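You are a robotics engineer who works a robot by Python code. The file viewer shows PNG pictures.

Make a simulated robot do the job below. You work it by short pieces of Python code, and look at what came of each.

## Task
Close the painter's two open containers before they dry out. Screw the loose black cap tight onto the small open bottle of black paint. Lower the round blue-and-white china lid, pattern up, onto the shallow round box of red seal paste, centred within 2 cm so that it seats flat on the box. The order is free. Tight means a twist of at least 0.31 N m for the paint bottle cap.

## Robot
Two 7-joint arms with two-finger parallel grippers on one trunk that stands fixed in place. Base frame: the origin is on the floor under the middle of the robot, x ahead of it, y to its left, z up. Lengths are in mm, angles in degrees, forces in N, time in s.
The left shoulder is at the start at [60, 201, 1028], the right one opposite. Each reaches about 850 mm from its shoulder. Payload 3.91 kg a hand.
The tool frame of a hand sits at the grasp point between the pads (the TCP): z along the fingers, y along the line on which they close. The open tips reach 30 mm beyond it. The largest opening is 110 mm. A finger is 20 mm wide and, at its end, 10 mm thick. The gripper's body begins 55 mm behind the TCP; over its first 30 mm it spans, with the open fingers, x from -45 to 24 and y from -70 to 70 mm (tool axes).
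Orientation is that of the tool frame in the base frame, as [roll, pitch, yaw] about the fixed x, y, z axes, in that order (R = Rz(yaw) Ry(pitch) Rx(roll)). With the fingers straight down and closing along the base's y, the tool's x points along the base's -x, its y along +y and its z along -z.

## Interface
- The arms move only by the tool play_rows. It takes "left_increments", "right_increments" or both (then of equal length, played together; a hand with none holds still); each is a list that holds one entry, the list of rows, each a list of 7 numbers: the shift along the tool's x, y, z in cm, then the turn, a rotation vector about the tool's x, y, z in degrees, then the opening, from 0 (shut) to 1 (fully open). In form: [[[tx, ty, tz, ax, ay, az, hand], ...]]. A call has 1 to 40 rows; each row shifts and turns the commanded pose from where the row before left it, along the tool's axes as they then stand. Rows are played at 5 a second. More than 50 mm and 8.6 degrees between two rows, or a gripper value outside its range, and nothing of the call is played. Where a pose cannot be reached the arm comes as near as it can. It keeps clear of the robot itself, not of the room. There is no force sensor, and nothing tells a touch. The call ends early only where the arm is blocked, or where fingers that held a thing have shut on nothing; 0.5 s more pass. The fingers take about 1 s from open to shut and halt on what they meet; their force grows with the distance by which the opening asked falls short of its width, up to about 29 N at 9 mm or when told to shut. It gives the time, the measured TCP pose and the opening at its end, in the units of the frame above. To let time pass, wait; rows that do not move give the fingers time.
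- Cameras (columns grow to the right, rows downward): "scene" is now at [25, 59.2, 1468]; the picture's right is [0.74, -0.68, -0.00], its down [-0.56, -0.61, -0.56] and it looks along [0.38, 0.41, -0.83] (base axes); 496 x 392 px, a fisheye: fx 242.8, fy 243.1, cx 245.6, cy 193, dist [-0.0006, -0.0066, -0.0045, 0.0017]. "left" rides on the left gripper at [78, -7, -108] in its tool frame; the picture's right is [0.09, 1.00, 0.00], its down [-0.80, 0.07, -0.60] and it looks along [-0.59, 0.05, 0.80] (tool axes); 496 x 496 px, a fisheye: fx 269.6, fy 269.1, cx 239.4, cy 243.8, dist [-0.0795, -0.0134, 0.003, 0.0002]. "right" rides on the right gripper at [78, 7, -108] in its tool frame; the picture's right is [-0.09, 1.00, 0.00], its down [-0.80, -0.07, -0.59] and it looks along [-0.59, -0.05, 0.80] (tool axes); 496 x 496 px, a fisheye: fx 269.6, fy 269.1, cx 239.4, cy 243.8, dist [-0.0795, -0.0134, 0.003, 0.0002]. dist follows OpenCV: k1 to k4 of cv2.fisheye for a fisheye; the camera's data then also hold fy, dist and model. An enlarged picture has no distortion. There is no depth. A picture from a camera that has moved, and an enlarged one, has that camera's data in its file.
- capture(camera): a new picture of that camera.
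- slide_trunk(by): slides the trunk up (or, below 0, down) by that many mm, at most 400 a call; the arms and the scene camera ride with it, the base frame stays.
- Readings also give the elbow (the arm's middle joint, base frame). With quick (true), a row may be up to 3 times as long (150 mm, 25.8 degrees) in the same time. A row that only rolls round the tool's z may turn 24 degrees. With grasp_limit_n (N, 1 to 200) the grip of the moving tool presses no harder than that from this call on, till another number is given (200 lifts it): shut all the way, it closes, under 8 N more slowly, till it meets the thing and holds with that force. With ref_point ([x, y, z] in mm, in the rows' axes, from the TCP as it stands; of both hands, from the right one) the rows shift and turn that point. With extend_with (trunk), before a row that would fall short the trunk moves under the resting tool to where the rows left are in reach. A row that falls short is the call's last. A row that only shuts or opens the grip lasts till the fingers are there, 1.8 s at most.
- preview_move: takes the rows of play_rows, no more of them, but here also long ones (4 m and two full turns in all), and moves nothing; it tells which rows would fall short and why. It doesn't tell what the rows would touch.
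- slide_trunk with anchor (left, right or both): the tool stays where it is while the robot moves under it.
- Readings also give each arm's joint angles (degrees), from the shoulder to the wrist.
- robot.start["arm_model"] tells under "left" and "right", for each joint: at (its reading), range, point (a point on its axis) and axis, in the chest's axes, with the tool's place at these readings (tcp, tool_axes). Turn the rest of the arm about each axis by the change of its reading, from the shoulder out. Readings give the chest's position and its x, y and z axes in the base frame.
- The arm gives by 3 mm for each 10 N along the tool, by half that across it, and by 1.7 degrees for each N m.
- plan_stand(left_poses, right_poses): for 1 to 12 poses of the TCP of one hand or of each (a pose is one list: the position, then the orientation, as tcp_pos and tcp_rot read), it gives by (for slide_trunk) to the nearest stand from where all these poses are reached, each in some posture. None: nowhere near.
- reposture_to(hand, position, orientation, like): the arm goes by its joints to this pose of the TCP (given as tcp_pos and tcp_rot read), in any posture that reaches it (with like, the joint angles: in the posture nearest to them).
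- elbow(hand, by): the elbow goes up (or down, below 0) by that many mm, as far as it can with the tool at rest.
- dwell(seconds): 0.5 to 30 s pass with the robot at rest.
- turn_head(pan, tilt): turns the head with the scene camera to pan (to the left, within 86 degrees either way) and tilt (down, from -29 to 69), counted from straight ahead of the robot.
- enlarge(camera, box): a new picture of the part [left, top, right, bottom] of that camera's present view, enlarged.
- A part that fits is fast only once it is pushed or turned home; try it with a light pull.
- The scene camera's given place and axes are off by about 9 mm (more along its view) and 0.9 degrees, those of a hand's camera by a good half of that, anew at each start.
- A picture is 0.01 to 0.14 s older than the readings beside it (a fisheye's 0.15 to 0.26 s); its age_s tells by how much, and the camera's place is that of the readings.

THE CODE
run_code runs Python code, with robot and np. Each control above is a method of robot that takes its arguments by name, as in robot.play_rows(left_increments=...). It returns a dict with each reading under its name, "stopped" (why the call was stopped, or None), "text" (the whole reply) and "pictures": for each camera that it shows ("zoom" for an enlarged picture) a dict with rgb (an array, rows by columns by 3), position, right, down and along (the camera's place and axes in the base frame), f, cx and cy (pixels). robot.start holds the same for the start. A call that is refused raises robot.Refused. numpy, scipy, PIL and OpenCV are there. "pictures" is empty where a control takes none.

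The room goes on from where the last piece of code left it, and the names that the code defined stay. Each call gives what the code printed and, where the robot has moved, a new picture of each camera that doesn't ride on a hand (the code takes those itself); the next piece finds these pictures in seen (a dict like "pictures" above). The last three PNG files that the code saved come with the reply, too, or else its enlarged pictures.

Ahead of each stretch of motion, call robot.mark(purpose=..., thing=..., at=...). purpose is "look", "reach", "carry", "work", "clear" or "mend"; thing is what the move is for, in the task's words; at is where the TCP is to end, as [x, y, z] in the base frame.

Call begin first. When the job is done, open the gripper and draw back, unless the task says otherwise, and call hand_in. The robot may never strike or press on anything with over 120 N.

Request:
begin()

```text
The code runs in /workdir/runs/start0.
time_s: 0.0
left_tcp_pos: [300.0, 451.2, 1106.3]
left_tcp_rot: [-179.8, -0.2, 180.0]
left_grip_width: 109.7
left_joint angles: [25.3, -6.2, -3.9, 92.9, -17.9, 83.5, -28.6]
left_elbow: [29.0, 304.2, 1349.6]
right_tcp_pos: [445.4, 15.2, 1051.7]
right_tcp_rot: [-179.9, -0.2, 180.0]
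right_grip_width: 109.9
right_joint angles: [-30.2, 35.3, 9.3, 80.5, -21.4, 78.4, 45.3]
right_elbow: [226.8, -204.4, 1320.3]
trunk travel left (down, up): [-472.0, 118.0]
chest position: [0.3, 1.0, 1028.8]
chest axes: [[1.0, 0.0004, -0.0013], [-0.0004, 1.0, -0.0009], [0.0013, 0.0009, 1.0]]
head pan, tilt: [47.4, 55.8]
at 0 s; pictures: scene
```

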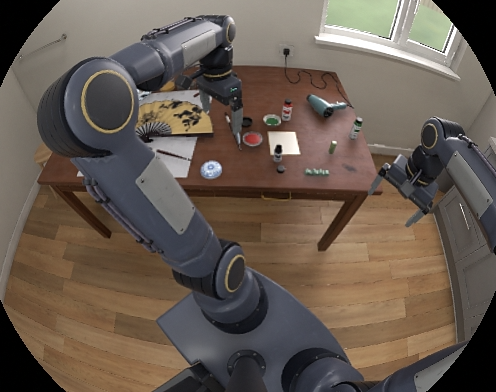

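```python
import os
print(robot.start.keys())
s=robot.start['pictures']['scene']
print({k:v for k,v in s.items() if k!='rgb'})
print(robot.start['arm_model'])
from PIL import Image
r=robot.enlarge(camera='scene',box=[180,80,380,200])
print(r['text'])
z=r['pictures']['zoom']
print({k:v for k,v in z.items() if k!='rgb'}, z['rgb'].shape)
Image.fromarray(z['rgb']).save('a.png')
for c in ['left','right']:
    r=robot.capture(camera=c)
    p=r['pictures'][c]
    print({k:v for k,v in p.items() if k!='rgb'})
    Image.fromarray(p['rgb']).resize((992,992),Image.LANCZOS).save(c+'.png')
```

```text
dict_keys(['stopped', 'text', 'time_s', 'left_tcp_pos', 'left_tcp_rot', 'left_grip_width', 'left_joint angles', 'left_elbow', 'right_tcp_pos', 'right_tcp_rot', 'right_grip_width', 'right_joint angles', 'right_elbow', 'trunk travel left (down, up)', 'chest position', 'chest axes', 'head pan, tilt', 'pictures', 'arm_model'])
{'position': array([  25. ,   59.2, 1468. ]), 'right': array([ 7.367e-01, -6.763e-01, -4.000e-04]), 'down': array([-0.5599, -0.6096, -0.5611]), 'along': array([ 0.3792,  0.4135, -0.8278]), 'f': 242.8, 'cx': 245.6, 'cy': 193.0, 'fy': 243.1, 'dist': array([-0.0006, -0.0066, -0.0045,  0.0017]), 'model': 'fisheye', 'age_s': 0.219}
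{'left': {'at': [25.3, -6.18, -3.87, 92.9, -17.95, 83.47, -28.65], 'range': [[-129.0, 129.0], [-84.0, 118.0], [-147.0, 147.0], [2.0, 152.0], [-164.0, 164.0], [-115.0, 115.0], [-172.0, 172.0]], 'point': [[58.8, 145.4, -150.7], [58.6, 200.4, 0.5], [48.6, 230.5, 96.8], [25.3, 300.8, 321.5], [112.4, 348.4, 310.4], [297.3, 449.5, 286.6], [297.5, 449.6, 216.6]], 'axis': [[-0.0013, 0.342, 0.9397], [-0.4269, 0.8496, -0.3098], [0.0985, -0.2968, -0.9498], [-0.4866, 0.8182, -0.3062], [-0.8719, -0.4767, 0.1118], [-0.4797, 0.8774, 0.0001], [-0.0017, -0.001, 1.0]], 'slides': [False, False, False, False, False, False, False], 'tcp': [297.7, 449.7, 81.6], 'tool_axes': [[-1.0, -0.0004, -0.0017], [-0.0004, 1.0, 0.001], [0.0017, 0.001, -1.0]]}, 'right': {'at': [-30.19, 35.28, 9.29, 80.51, -21.4, 78.39, 45.29], 'range': [[-129.0, 129.0], [-84.0, 118.0], [-147.0, 147.0], [2.0, 152.0], [-164.0, 164.0], [-115.0, 115.0], [-172.0, 172.0]], 'point': [[58.8, -147.0, -151.0], [58.6, -202.4, 0.1], [109.1, -203.2, 88.0], [227.0, -205.1, 293.2], [295.8, -135.5, 273.3], [442.0, 12.2, 230.9], [442.1, 12.3, 160.9]], 'axis': [[0.0013, 0.3438, -0.9391], [-0.5032, 0.8117, 0.2965], [0.4981, -0.0079, 0.8671], [-0.6107, 0.7067, 0.3573], [0.6893, 0.6965, -0.1995], [-0.7108, 0.7034, -0.0003], [0.0015, 0.0011, -1.0]], 'slides': [False, False, False, False, False, False, False], 'tcp': [442.3, 12.5, 25.9], 'tool_axes': [[-1.0, -0.0001, -0.0015], [-0.0001, 1.0, 0.0011], [0.0015, 0.0011, -1.0]]}}
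2.09 times; it has an f, cx and cy of its own
{'position': array([  25. ,   59.2, 1468. ]), 'right': array([ 7.367e-01, -6.763e-01, -4.000e-04]), 'down': array([-0.5599, -0.6096, -0.5611]), 'along': array([ 0.3792,  0.4135, -0.8278]), 'f': 506.8, 'cx': 151.9, 'cy': 384.1, 'age_s': 0.219} (496, 496, 3)
{'position': array([ 221.7,  444. , 1216.1]), 'right': array([-9.00e-02,  9.96e-01,  4.00e-04]), 'down': array([0.8011, 0.0721, 0.5941]), 'along': array([ 0.5916,  0.0537, -0.8045]), 'f': 269.6, 'cx': 239.4, 'cy': 243.8, 'fy': 269.1, 'dist': array([-0.0795, -0.0134,  0.003 ,  0.0002]), 'model': 'fisheye', 'age_s': 0.174}
{'position': array([ 368.1,   20.6, 1159.8]), 'right': array([ 8.640e-02,  9.963e-01, -1.000e-04]), 'down': array([ 0.8015, -0.0695,  0.5939]), 'along': array([ 0.5916, -0.0513, -0.8046]), 'f': 269.6, 'cx': 239.4, 'cy': 243.8, 'fy': 269.1, 'dist': array([-0.0795, -0.0134,  0.003 ,  0.0002]), 'model': 'fisheye', 'age_s': 0.228}
at 0 s; pictures: a.png, left.png, right.png
```

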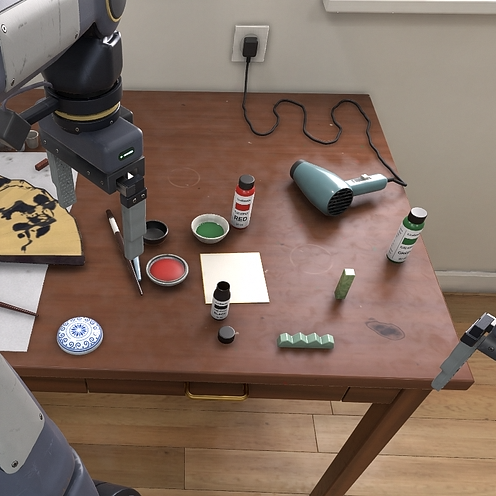

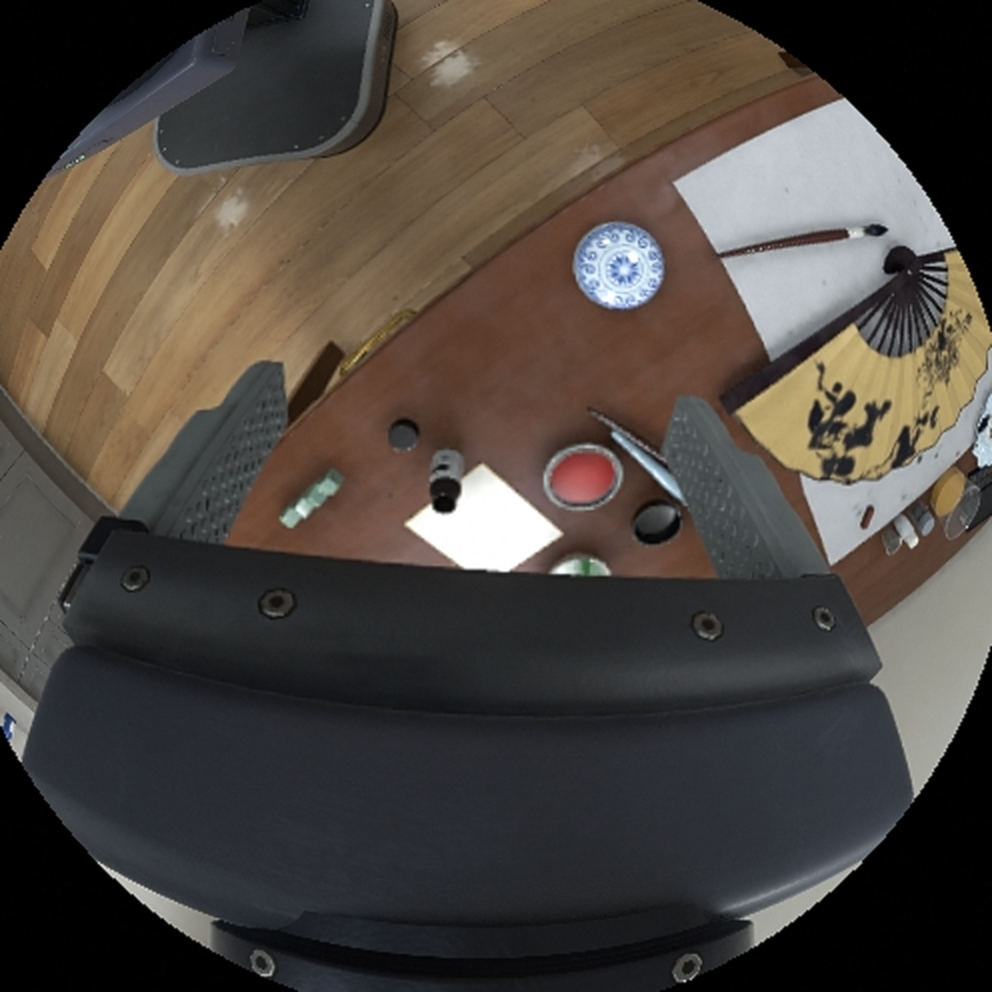

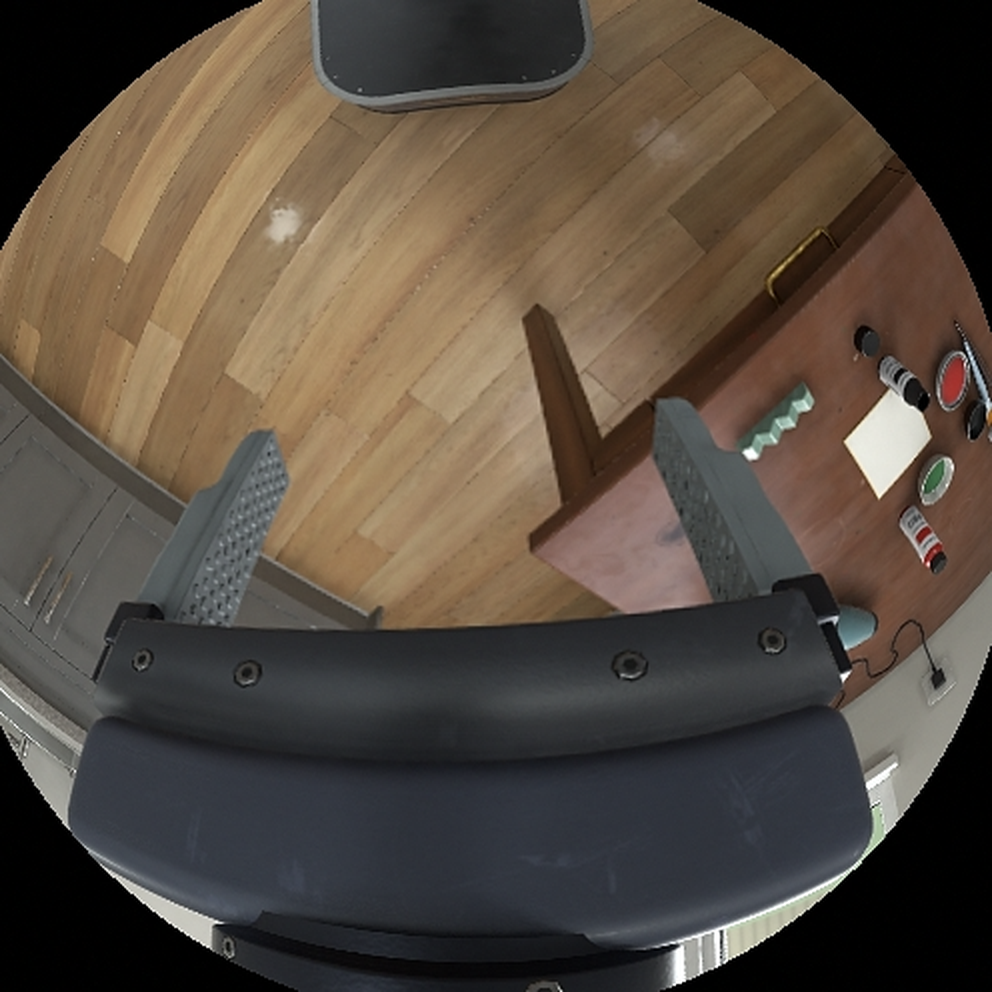

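```python
import cv2
from scipy.spatial.transform import Rotation as Rot
from scipy.optimize import least_squares
np.set_printoptions(precision=2,suppress=True)
def ray(p,u,v):
    f=p['f'];fy=p.get('fy',f)
    x=(u-p['cx'])/f;y=(v-p['cy'])/fy
    if p.get('model')=='fisheye':
        td=np.hypot(x,y);k=p['dist'];t=td
        for i in range(30):
            t=td/(1+k[0]*t**2+k[1]*t**4+k[2]*t**6+k[3]*t**8)
        d=np.array([np.sin(t)*x/td,np.sin(t)*y/td,np.cos(t)])
    else: d=np.array([x,y,1.])
    w=d[0]*p['right']+d[1]*p['down']+d[2]*p['along']
    return np.array(p['position'],float),w/np.linalg.norm(w)
def proj(p,X):
    X=np.atleast_2d(X)-p['position']
    x=X@p['right'];y=X@p['down'];z=X@p['along']
    f=p['f'];fy=p.get('fy',f)
    if p.get('model')=='fisheye':
        r=np.hypot(x,y);t=np.arctan2(r,z);k=p['dist']
        td=t*(1+k[0]*t**2+k[1]*t**4+k[2]*t**6+k[3]*t**8)
        return np.c_[p['cx']+f*td*x/r,p['cy']+fy*td*y/r]
    return np.c_[p['cx']+f*x/z,p['cy']+fy*y/z]
def onz(p,u,v,z):
    o,d=ray(p,u,v);return o+d*(z-o[2])/d[2]
def tri(*rs):
    A=np.zeros((3,3));b=np.zeros(3)
    for o,d in rs:
        M=np.eye(3)-np.outer(d,d);A+=M;b+=M@o
    X=np.linalg.solve(A,b)
    return X,[float(np.round(np.linalg.norm(np.cross(X-o,d)),2)) for o,d in rs]
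Z={}
def zoom(name,cam,box,save=True):
    r=robot.enlarge(camera=cam,box=[int(b) for b in box]);z=r['pictures']['zoom'];Z[name]=z
    if save: Image.fromarray(z['rgb']).resize((992,992),Image.LANCZOS).save(name+'.png')
    return z
zoom('s1','scene',[235,115,315,195])
zoom('l1','left',[180,190,290,300])
zoom('r1','right',[405,150,495,260])
```

```text
at 0 s; pictures: s1.png, l1.png, r1.png
```

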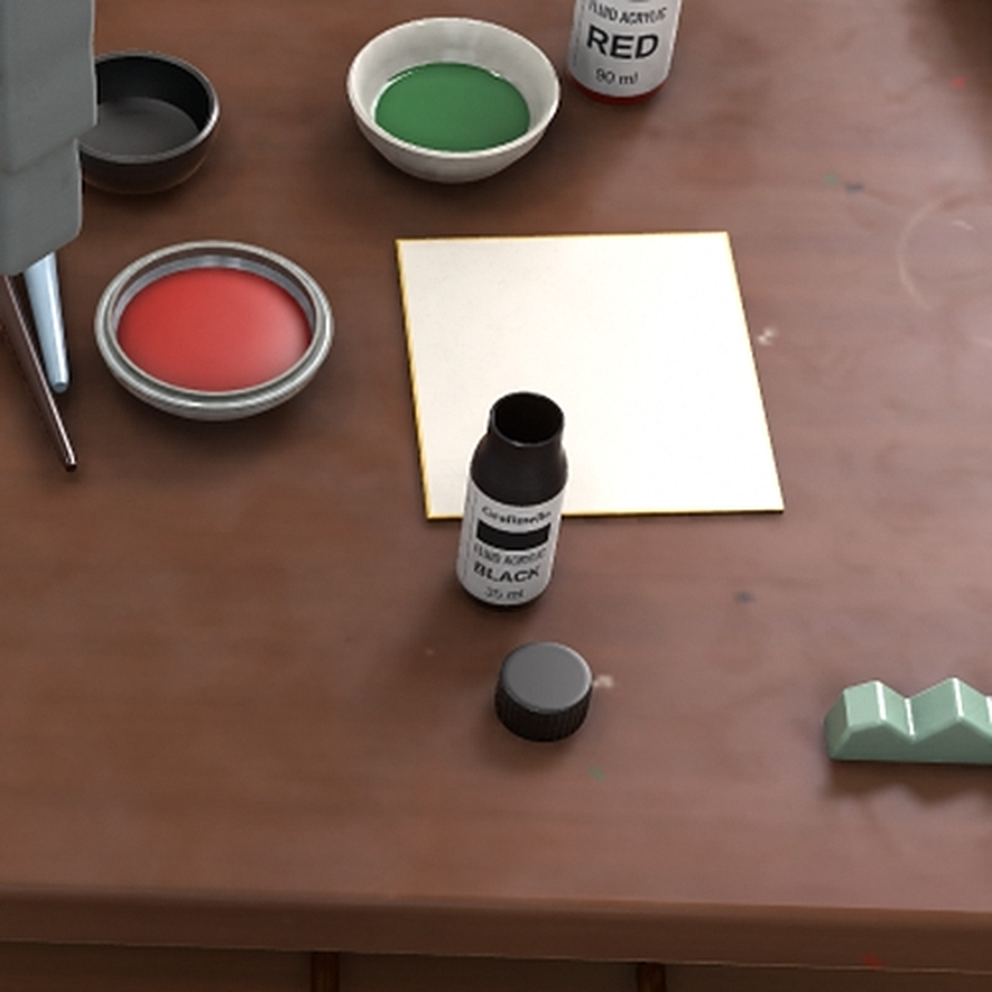

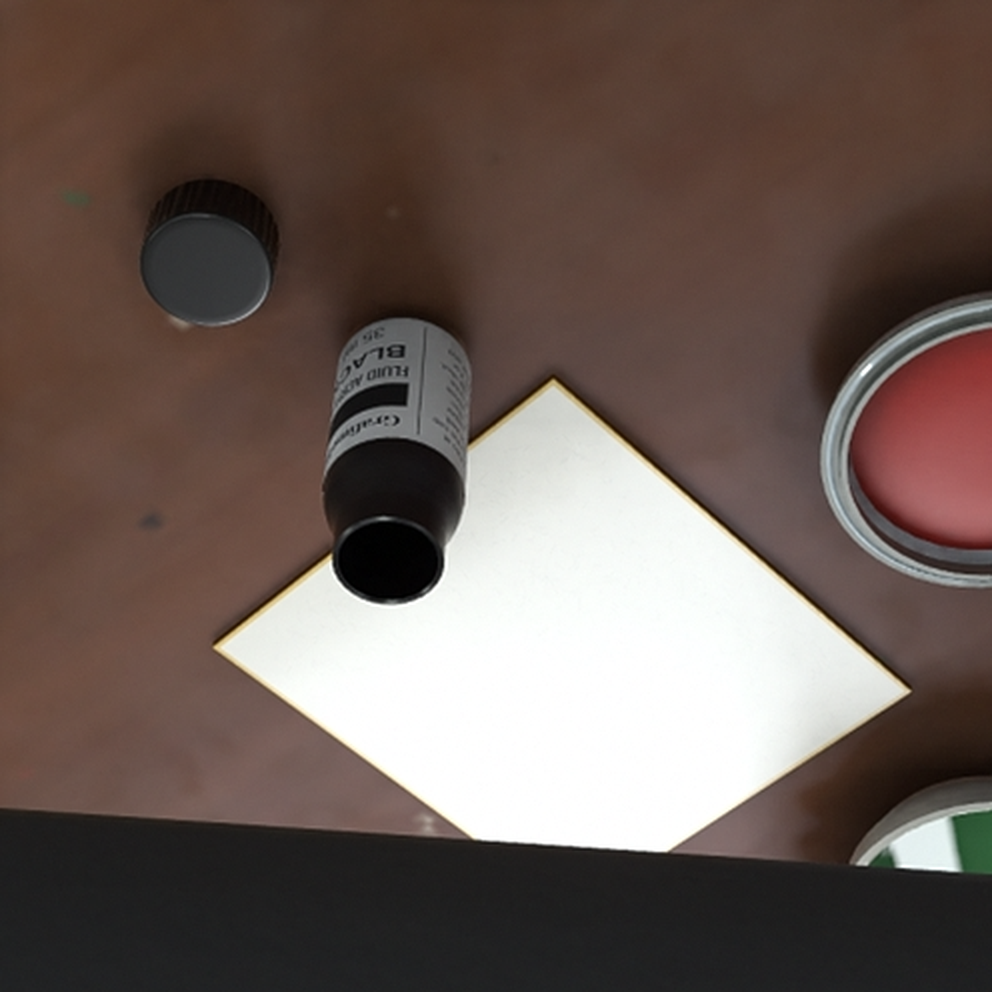

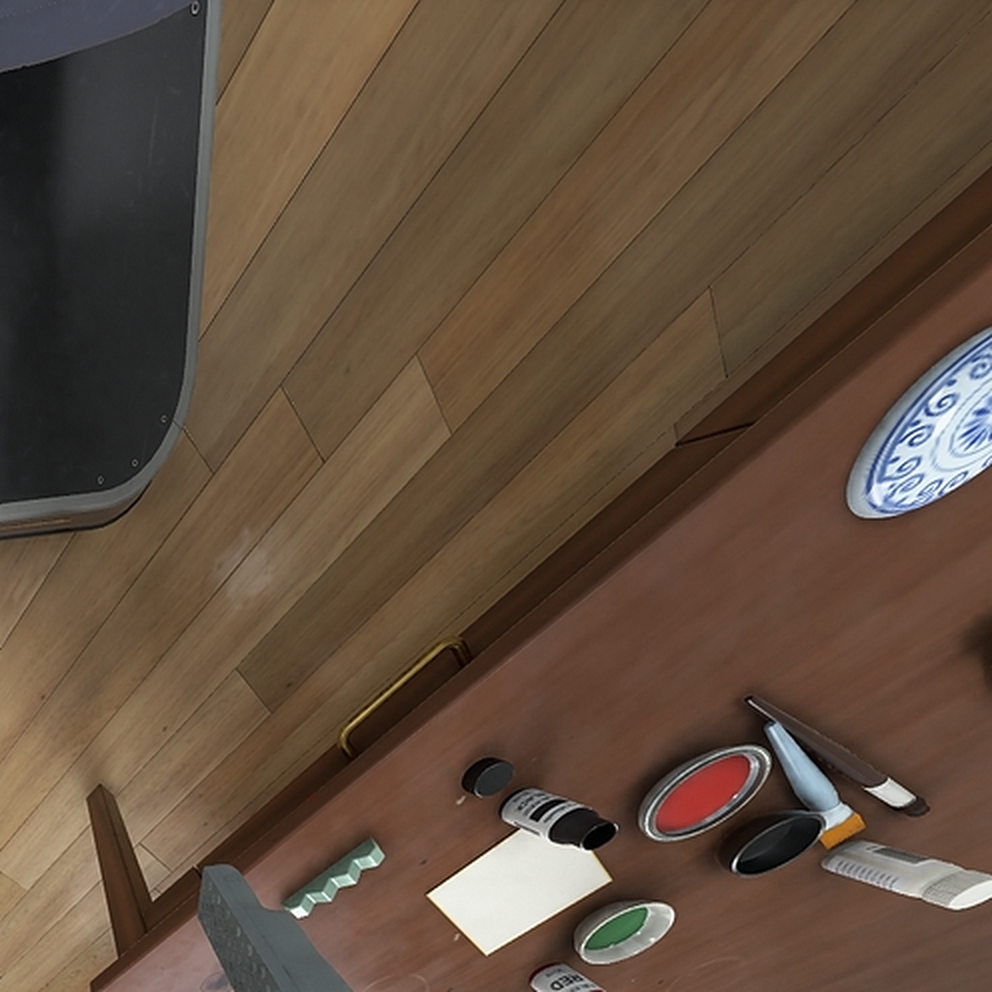

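```python
def R2(n,u,v): return ray(Z[n],(u+.5)/2-.5,(v+.5)/2-.5)
print('cap top',tri(R2('s1',545,675),R2('l1',206,269),R2('r1',494,779)))
print('mouth',tri(R2('s1',527,418),R2('l1',388,559),R2('r1',600,834)))
print('card1',tri(R2('s1',428,518),R2('l1',555,377)))
print('card2',tri(R2('s1',783,511),R2('l1',214,647),R2('r1',427,895)))
print('card3',tri(R2('s1',397,240),R2('l1',910,690),R2('r1',611,880)))
print('card4',tri(R2('s1',727,232),R2('r1',487,955)))
zoom('s2','scene',[195,120,275,190])
zoom('l2','left',[275,100,345,170])
zoom('l3','left',[260,195,345,280])
```

```text
cap top (array([509.78, 395.91, 769.47]), [8.79, 10.73, 3.32])
mouth (array([539.74, 441.51, 830.14]), [8.21, 9.58, 2.01])
card1 (array([532.71, 474.72, 765.66]), [9.32, 9.32])
card2 (array([632.87, 397.34, 756.28]), [7.9, 10.58, 3.28])
card3 (array([633.65, 582.12, 753.65]), [8.68, 10.6, 2.21])
card4 (array([731.58, 505.72, 755.3 ]), [3.4, 3.4])
at 0 s; pictures: s2.png, l2.png, l3.png
```

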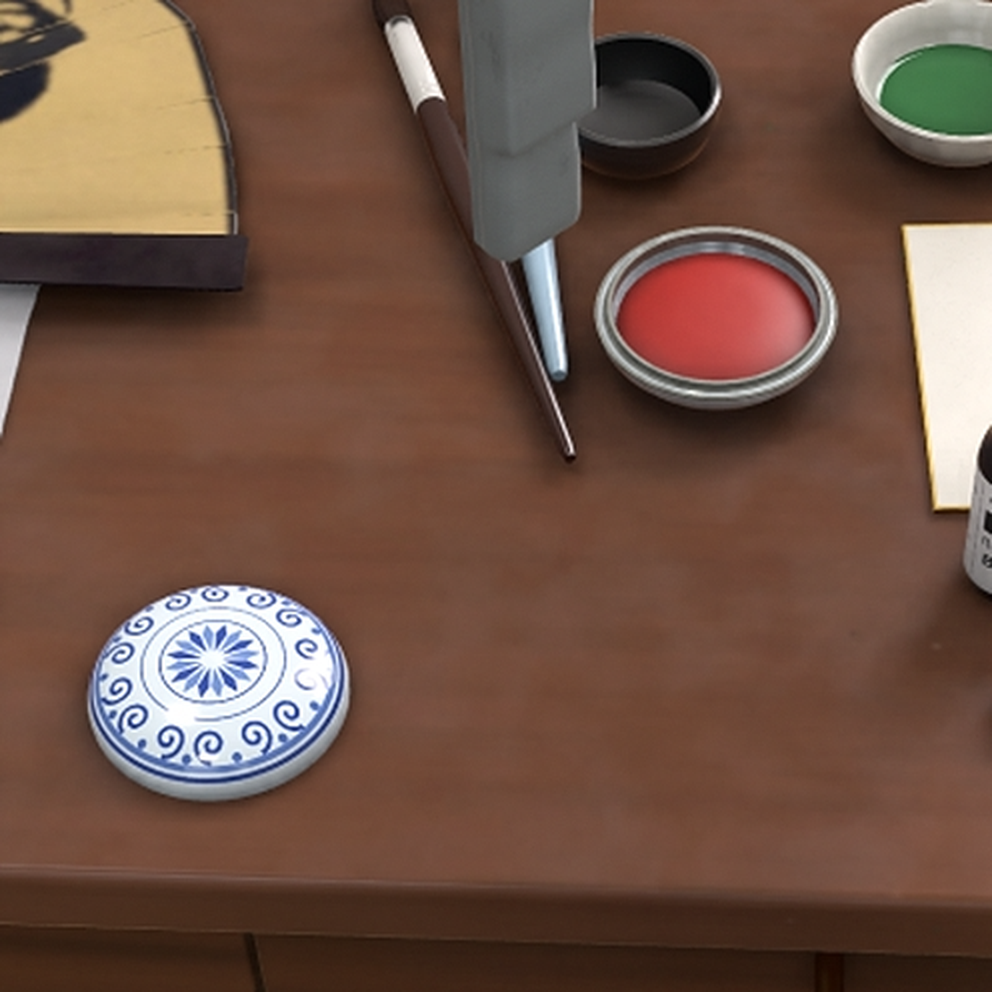

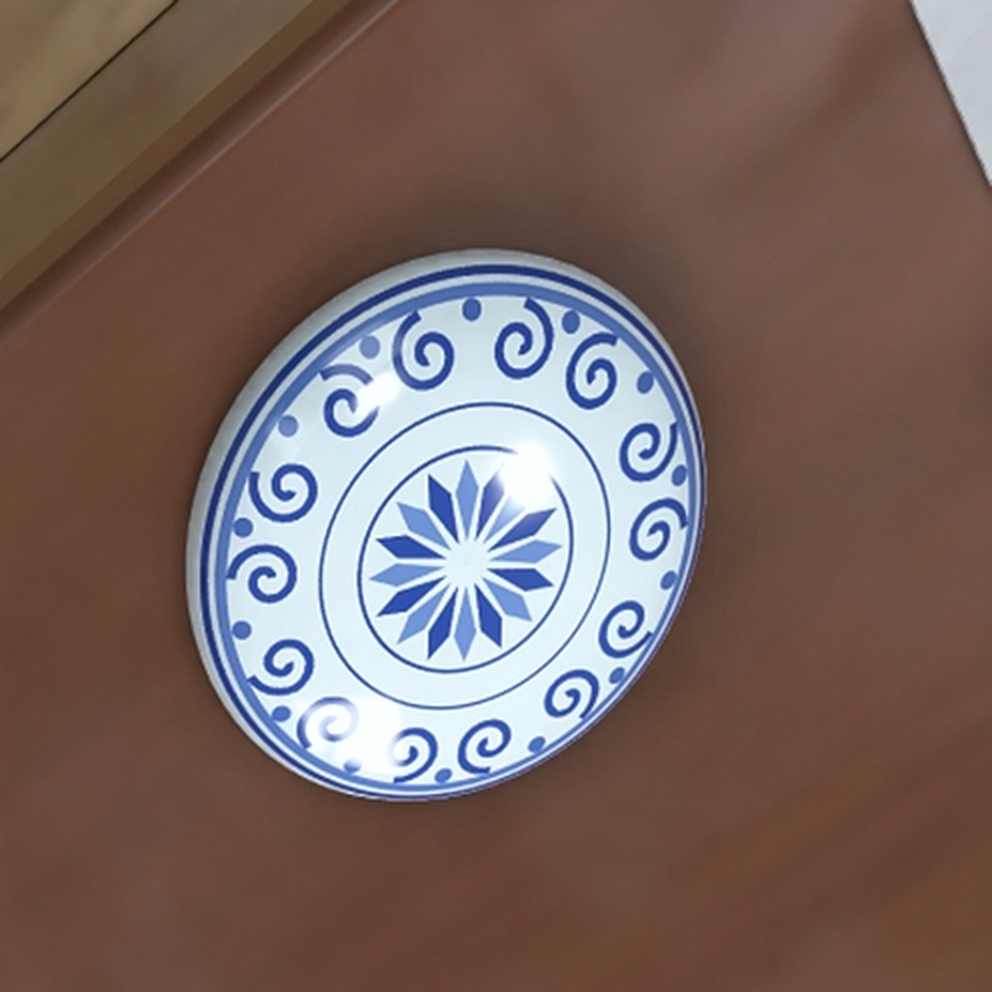

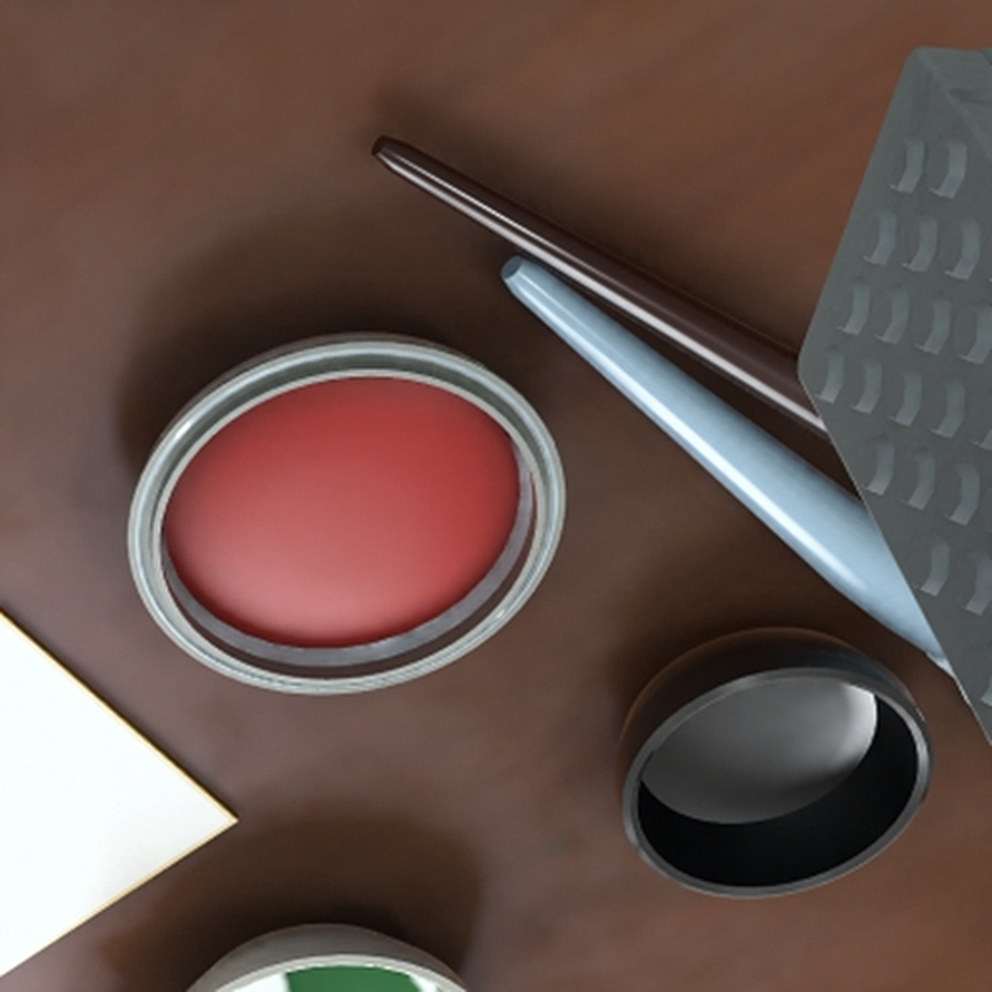

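```python
zoom('lf1','left',[60,165,170,275])
zoom('lf2','left',[310,185,420,295])
zoom('sf1','scene',[175,65,265,155])
```

```text
at 0 s; pictures: lf1.png, lf2.png, sf1.png
```

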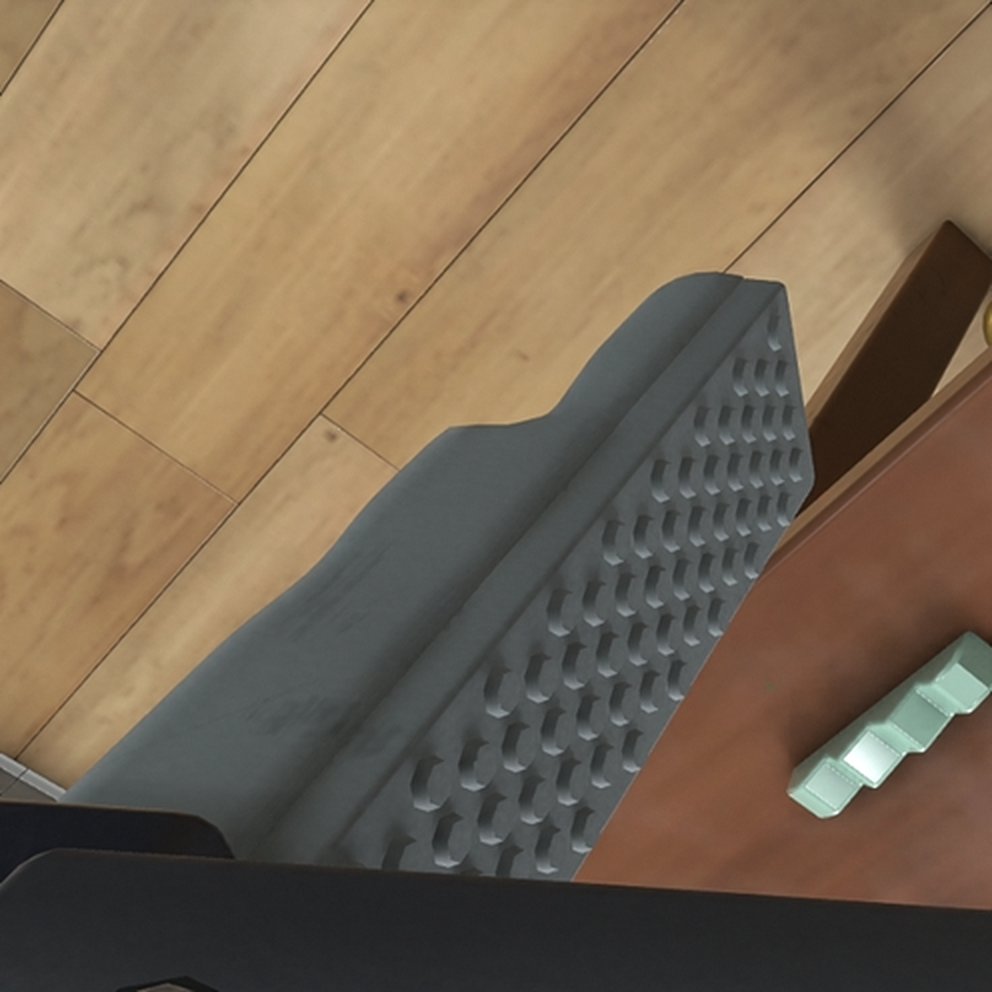

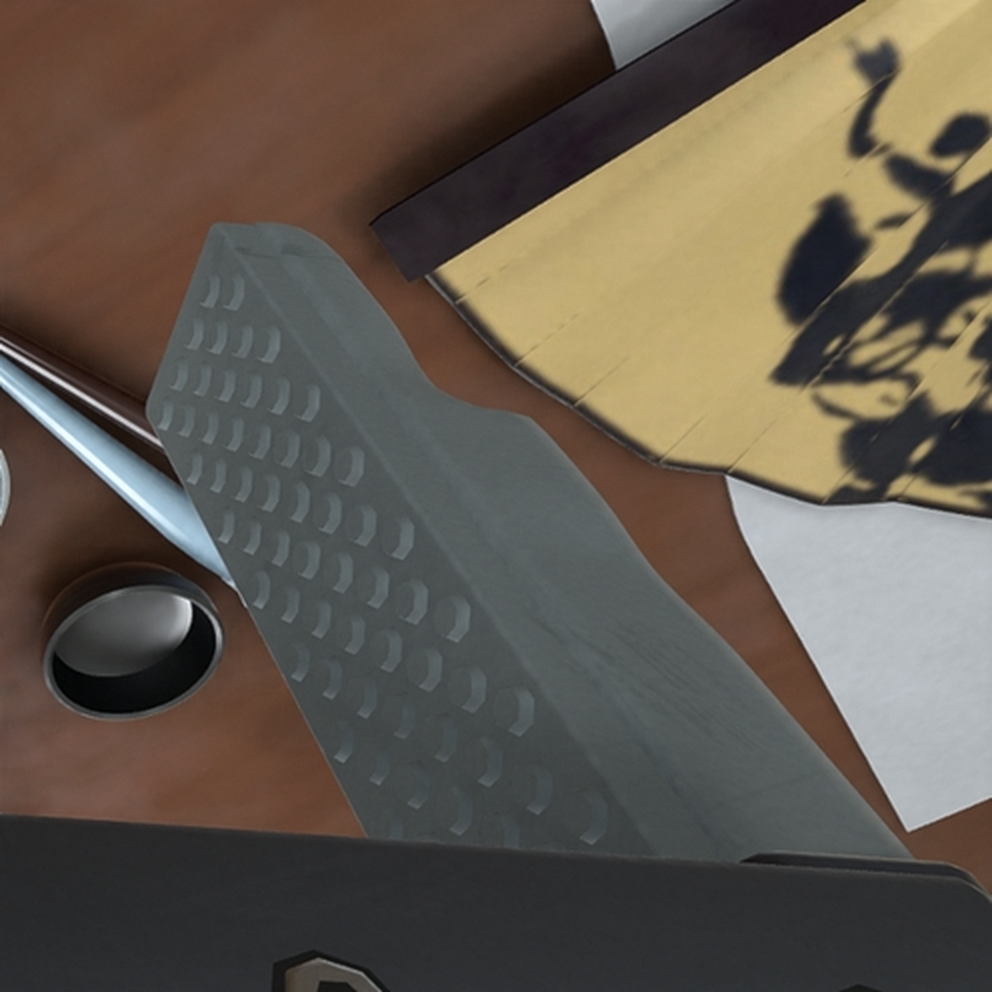

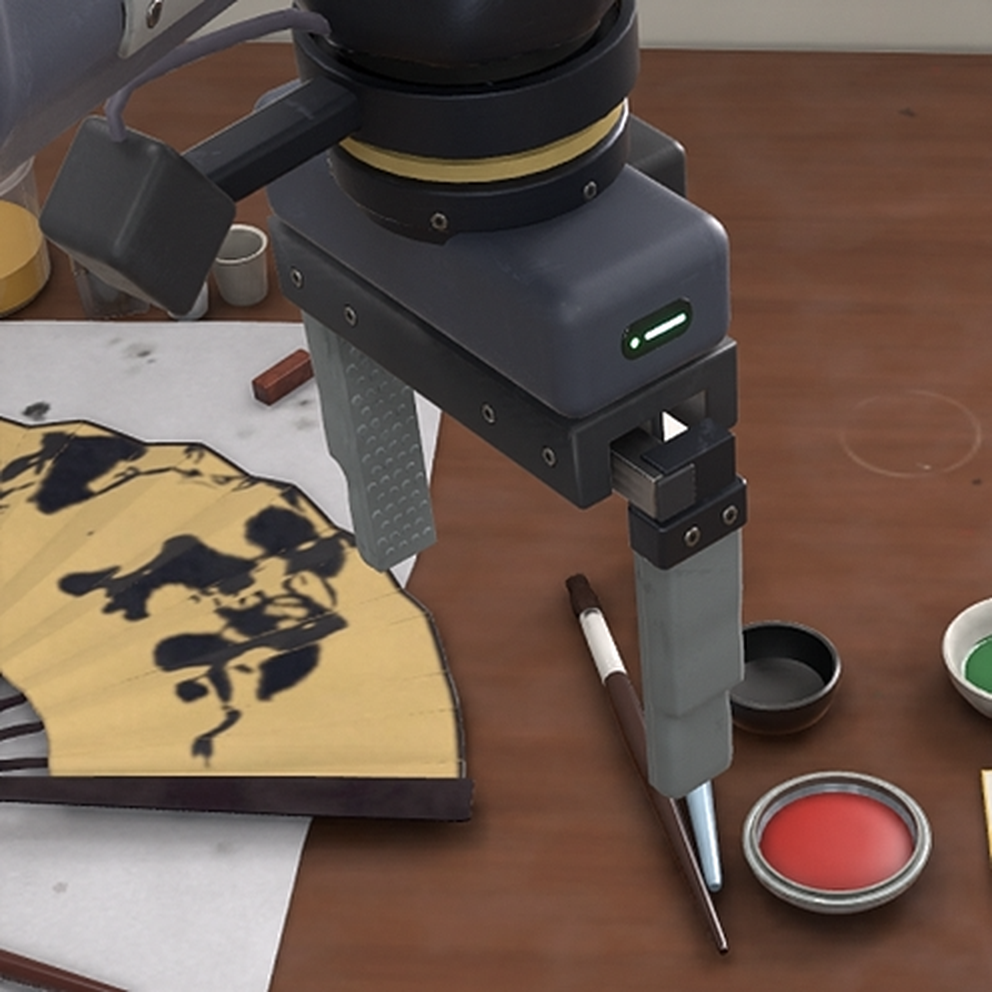

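```python
zoom('rf1','right',[60,205,170,315])
zoom('rf2','right',[305,190,415,300])
zoom('sf2','scene',[362,145,452,235])
```

```text
at 0 s; pictures: rf1.png, rf2.png, sf2.png
```

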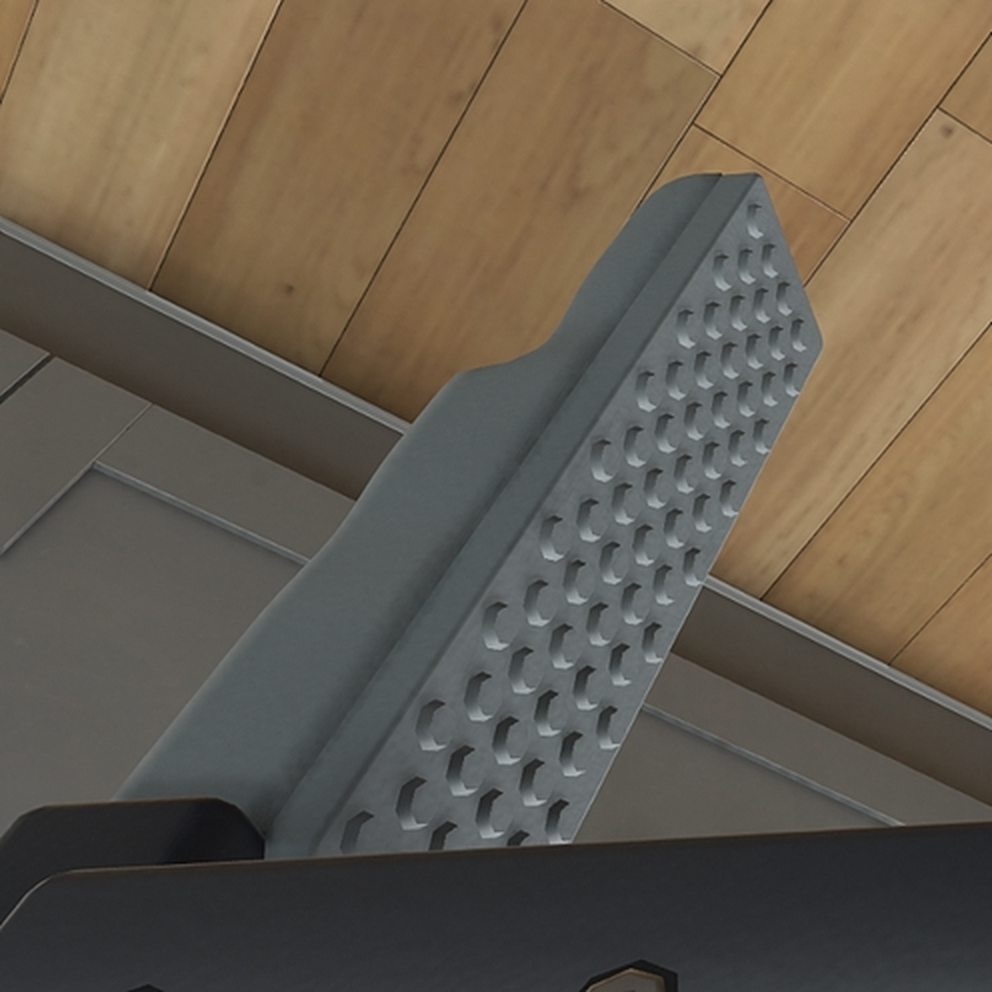

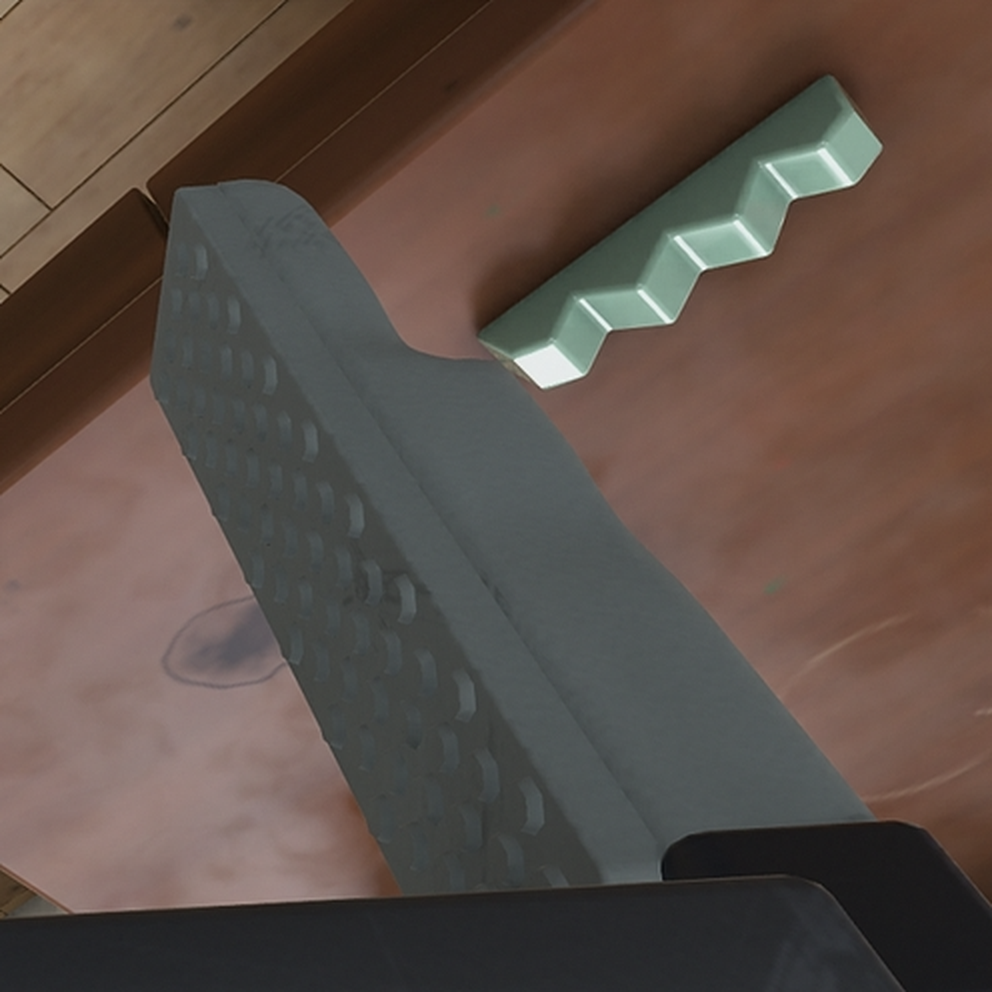

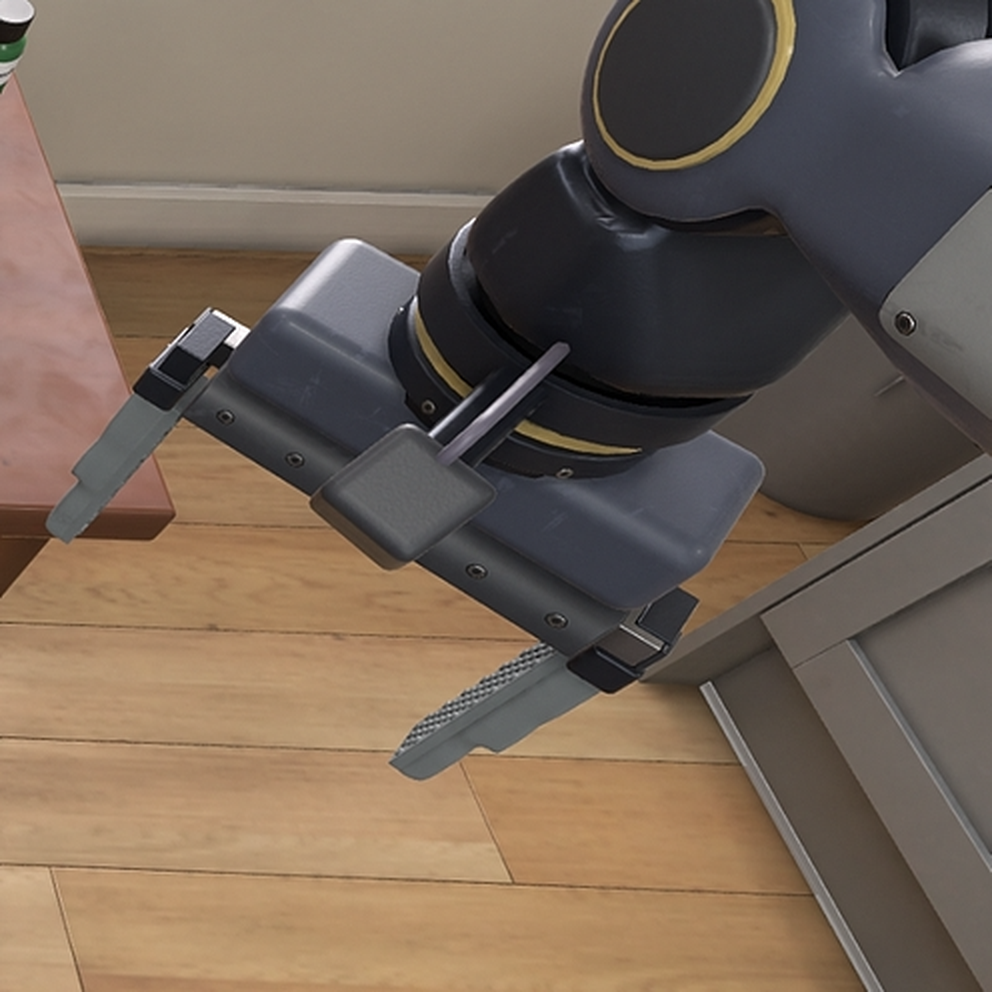

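```python
def Rrpy(r): return Rot.from_euler('xyz',r,degrees=True).as_matrix()
def rv(v): return Rot.from_rotvec(np.radians(v)).as_matrix()
def logR(R): return np.degrees(Rot.from_matrix(R).as_rotvec())
def camR(p):
    M=np.c_[p['right'],p['down'],p['along']];u,s,v=np.linalg.svd(M);return u@v
def mount(sgn):
    t=np.radians(36.5);R=np.c_[[0,1,0],[-np.cos(t),0,-np.sin(t)],[-np.sin(t),0,np.cos(t)]]
    Q=rv([0,0,-5*sgn]);return Q@R,Q@np.array([78.3,0,-108])
MN={'left':mount(1),'right':mount(-1),'scene':(np.eye(3),np.zeros(3))}
ST={0:robot.start}   # readings per station
PIC={}  # name->(cam,station)
Z['lfull']=robot.capture(camera='left')['pictures']['left'];Z['rfull']=robot.capture(camera='right')['pictures']['right']
for n in Z: PIC[n]=({'s':'scene','l':'left','r':'right'}[n[0]],0)
OBS=[]
def ob(pt,*a,sig=1.):
    for i in range(0,len(a),3): OBS.append((pt,a[i],a[i+1],a[i+2],sig))
ob('captop','s1',545,675,'l1',206,269,'r1',494,779)
ob('mouth','s1',527,418,'l1',388,559,'r1',600,834)
ob('c1','s1',428,518,'l1',555,377)
ob('c2','s1',783,511,'l1',214,647,'r1',427,895)
ob('c3','s1',397,240,'l1',910,690,'r1',611,880)
ob('c4','s1',727,232,'r1',487,955)
ob('lidtop','s2',212,658,'l2',465,564)
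ob('brush1','s2',571,456,'l3',378,148,'r1',749,700)
ob('brush2','s2',559,376,'l3',511,268,'r1',768,725)
ob('gspot','s1',598,774,'l1',74,198)
ob('bspot','s1',744,597,'l1',151,521,'r1',422,861)
ob('wspot','s1',429,652,'l1',392,212)
ob('fan','s2',243,288,'lf2',371,225,sig=3)
ob('T_a-','lf1',783,283,'rf1',760,174,'sf2',389,763)
ob('T_b-','lf1',816,480,'rf1',824,346)
ob('T_a+','lf2',214,224,'rf2',176,188,'sf1',385,570)
ob('T_b+','lf2',145,412,'rf2',150,383,'sf1',436,541)
ob('T_so-','lfull',135,578,'rfull',143,660,'sf1',548,456,'sf2',556,620)
ob('T_si-','lfull',277,603,'rfull',247,673,'sf1',488,412,'sf2',477,570)
ob('T_si+','lfull',707,626,'rfull',629,665,'sf1',349,314,'sf2',295,459)
ob('T_so+','lfull',824,618,'rfull',772,641,'sf1',296,276,'sf2',225,416)
SCENEHAND={'sf1':'left','sf2':'right'}
ONTABLE={'gspot':0,'bspot':0,'wspot':0}
CARD=['c1','c2','c3','c4']
CMD={}
def bundle(verbose=True):
    keys=sorted({PIC[o[1]] for o in OBS}|{(SCENEHAND[o[1]],PIC[o[1]][1]) for o in OBS if o[1] in SCENEHAND})
    pts=sorted({o[0] for o in OBS if not o[0].startswith('T_')})
    nom={}
    for c,k in keys:
        pn=[n for n in PIC if PIC[n]==(c,k)]
        pri=[]
        if pn:
            p=Z[pn[0]];Rm,tm=MN[c];R=camR(p)@Rm.T;pri.append((R,p['position']-R@tm))
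        if c!='scene': pri.append((Rrpy(ST[k][c+'_tcp_rot']),np.array(ST[k][c+'_tcp_pos'])))
        nom[c,k]=pri
    dirs=[camR(Z[o[1]]).T@R2(o[1],o[2],o[3])[1] for o in OBS]
    X0=[]
    for q in pts:
        rs=[R2(o[1],o[2],o[3]) for o in OBS if o[0]==q]
        X0.append(tri(*rs)[0] if len(rs)>1 else rs[0][0]+rs[0][1]*(750-rs[0][0][2])/rs[0][1][2])
    cams=['scene','left','right']
    def unpack(x):
        M={c:(MN[c][0]@rv(x[6*i+3:6*i+6]),MN[c][1]+MN[c][0]@x[6*i:6*i+3]) for i,c in enumerate(cams)}
        g=x[18:27];i=27;T={}
        for key in keys:
            R,t=nom[key][0];T[key]=(rv(x[i+3:i+6])@R,t+x[i:i+3]);i+=6
        P=dict(zip(pts,x[i:].reshape(-1,3)))
        return M,g,T,P
    def res(x,rep=False):
        M,g,T,P=unpack(x);r=[]
        for o,d in zip(OBS,dirs):
            c,k=PIC[o[1]];R,t=T[c,k];Rc=R@M[c][0];tc=t+R@M[c][1]
            if o[0].startswith('T_'):
                h=c if c!='scene' else SCENEHAND[o[1]];s=1 if o[0][-1]=='+' else -1;w=ST[k][h+'_grip_width']/2
                if w>54.5:w=55
                L={'a':[g[0],s*(w+g[8]),g[1]],'b':[-g[0],s*(w+g[8]),g[1]],'so':[g[2],s*g[3],g[5]],'si':[g[2],s*g[4],g[5]]}[o[0][2:-1]]
                X=T[h,k][0]@L+T[h,k][1]
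            else: X=P[o[0]]
            v=Rc.T@(X-tc);D=np.linalg.norm(v);e=v/D-d
            sg=np.hypot(0.6/Z[o[1]]['f'],0.2/D)*o[4]
            if rep and np.linalg.norm(e)/sg>2.5: print('  res',o[:2],round(np.linalg.norm(e)*D,2),'mm')
            r+=list(e/sg)
        r+=list(x[0:6]/[5,5,8,.55,.55,.55])+list(x[6:12]/[3,3,4,.35,.35,.35])+list(x[12:18]/[3,3,4,.35,.35,.35])
        r+=[(g[0]-10)/.7,(g[1]-30)/.5,g[8]/.5]
        for key in keys:
            for R,t in nom[key]:
                r+=list((T[key][1]-t)/.8)+list(logR(T[key][0]@R.T)/.15)
        for q in ONTABLE:
            if q in P: r.append((P[q][2]-g[6]-ONTABLE[q])/.2)
        for q in CARD: r.append((P[q][2]-g[7])/.2)
        return np.array(r)
    x0=np.r_[np.zeros(18),[10,30,20,48,28,-60,750,752,0],np.zeros(6*len(keys)),np.ravel(X0)]
    s=least_squares(res,x0,loss='soft_l1',f_scale=2.,x_scale='jac')
    M,g,T,P=unpack(s.x)
    sd=np.sqrt(np.diag(np.linalg.pinv(s.jac.T@s.jac)))
    if verbose:
        res(s.x,True);print('cost',s.cost);print('mounts',s.x[:18].reshape(3,6));print('g',g,sd[18:27])
        for q,e in zip(pts,sd[-3*len(pts):].reshape(-1,3)): print(q,P[q],e)
    return M,g,T,P
M,G,T,P=bundle()
```

```text
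res ('T_a+', 'sf1') 1.36 mm
cost 23.995686063879404
mounts [[ 0.93 -1.11  2.   -0.75 -0.29  0.03]
 [-0.55  2.97 10.66 -0.33  0.06 -0.34]
 [ 4.45 -5.41  4.85  0.15 -0.03 -0.1 ]]
g [  9.66  29.84  23.86  45.86  25.16 -64.56 750.34 751.42   1.01] [0.1  0.5  0.53 0.24 0.17 0.82 2.   2.24 0.31]
brush1 [462.58 571.43 756.99] [1.68 1.57 2.4 ]
brush2 [483.51 600.55 758.57] [1.83 1.77 2.57]
bspot [591.35 381.01 750.34] [1.8  1.17 2.01]
c1 [538.47 476.16 751.41] [1.66 1.32 2.24]
c2 [629.81 397.08 751.42] [1.96 1.26 2.24]
c3 [627.46 578.19 751.42] [2.07 1.77 2.25]
c4 [718.82 499.65 751.42] [2.42 1.73 2.25]
captop [507.53 395.57 765.82] [1.55 1.07 2.01]
fan [428.6  704.04 761.7 ] [4.18 5.91 7.93]
gspot [501.22 364.19 750.34] [1.51 1.03 2.  ]
lidtop [316.26 575.13 768.83] [1.33 1.42 2.22]
mouth [537.33 440.78 826.01] [1.52 1.1  1.88]
wspot [497.87 435.43 750.34] [1.52 1.16 2.01]
at 0 s; pictures: none, as the robot has not moved
```

```python
def cor(n):
    c,k=PIC[n];R,t=T[c,k];Rc=R@M[c][0];p=dict(Z[n]);p['position']=t+R@M[c][1]
    p['right'],p['down'],p['along']=Rc.T;return p
def C2(n,u,v): return ray(cor(n),(u+.5)/2-.5,(v+.5)/2-.5)
def onz2(n,u,v,z):
    o,d=C2(n,u,v);return o+d*(z-o[2])/d[2]
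def fitcirc(obs,x0,z=None):
    def f(x):
        return [np.linalg.norm(onz2(n,u,v,x[2] if z is None else z)[:2]-x[:2])-x[3] for n,l in obs.items() for u,v in l]
    s=least_squares(f,x0);return s.x,np.std(s.fun)
def circ(c,r,n=90):
    a=np.linspace(0,2*np.pi,n,endpoint=False);return np.c_[c[0]+r*np.cos(a),c[1]+r*np.sin(a),np.full(n,c[2])]
def overlay(n,sets,out):
    im=np.array(Image.fromarray(Z[n]['rgb']).resize((992,992),Image.LANCZOS))
    cols=[(0,255,0),(255,255,0),(0,255,255),(255,0,255),(255,128,0),(255,255,255)]
    for i,S in enumerate(sets):
        for u,v in (proj(cor(n),S)+.5)*2-.5: cv2.circle(im,(int(round(u)),int(round(v))),1,cols[i%6],-1)
    Image.fromarray(im).save(out)
print('box outer',fitcirc({'s2':[(594,314),(839,314),(716,226)],'l3':[(127,540),(566,490),(320,694),(180,650),(500,620)]},[540,590,768,42]))
print('box lip inner',fitcirc({'s2':[(612,306),(821,308),(717,379),(716,234)],'l3':[(163,545),(534,500),(370,377),(325,677)]},[540,590,768,42]))
print('lid outer',fitcirc({'s2':[(88,695),(351,688),(214,800)],'l2':[(186,570),(707,485),(485,249),(395,801)]},[316,575,755,42]))
print('cap',fitcirc({'s1':[(499,675),(592,676),(545,642),(545,710)],'l1':[(140,266),(274,268),(206,326),(206,213)]},[507,395,765,14]))
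print('mouth',fitcirc({'s1':[(490,418),(565,419),(527,392),(527,446)],'l1':[(332,558),(444,560),(388,604),(388,516)]},[537,440,826,12]))
def zs(n,cam,box,k):
    zoom(n,cam,box);PIC[n]=(cam,k)
zs('s3','scene',[236,123,268,155],0)
zs('s4','scene',[195,154,227,186],0)
zs('s5','scene',[261,141,297,177],0)
```

```text
box outer (array([535.74, 578.74, 769.66,  41.47]), np.float64(0.4536285488971495))
box lip inner (array([536.75, 579.73, 771.02,  35.12]), np.float64(0.28142762147496403))
lid outer (array([317.12, 576.68, 748.75,  41.92]), np.float64(0.06111514994328389))
cap (array([508.18, 395.79, 765.18,  14.56]), np.float64(0.36393105501921746))
mouth (array([538.03, 440.85, 825.52,  11.68]), np.float64(0.09339242540325715))
at 0 s; pictures: s3.png, s4.png, s5.png
```

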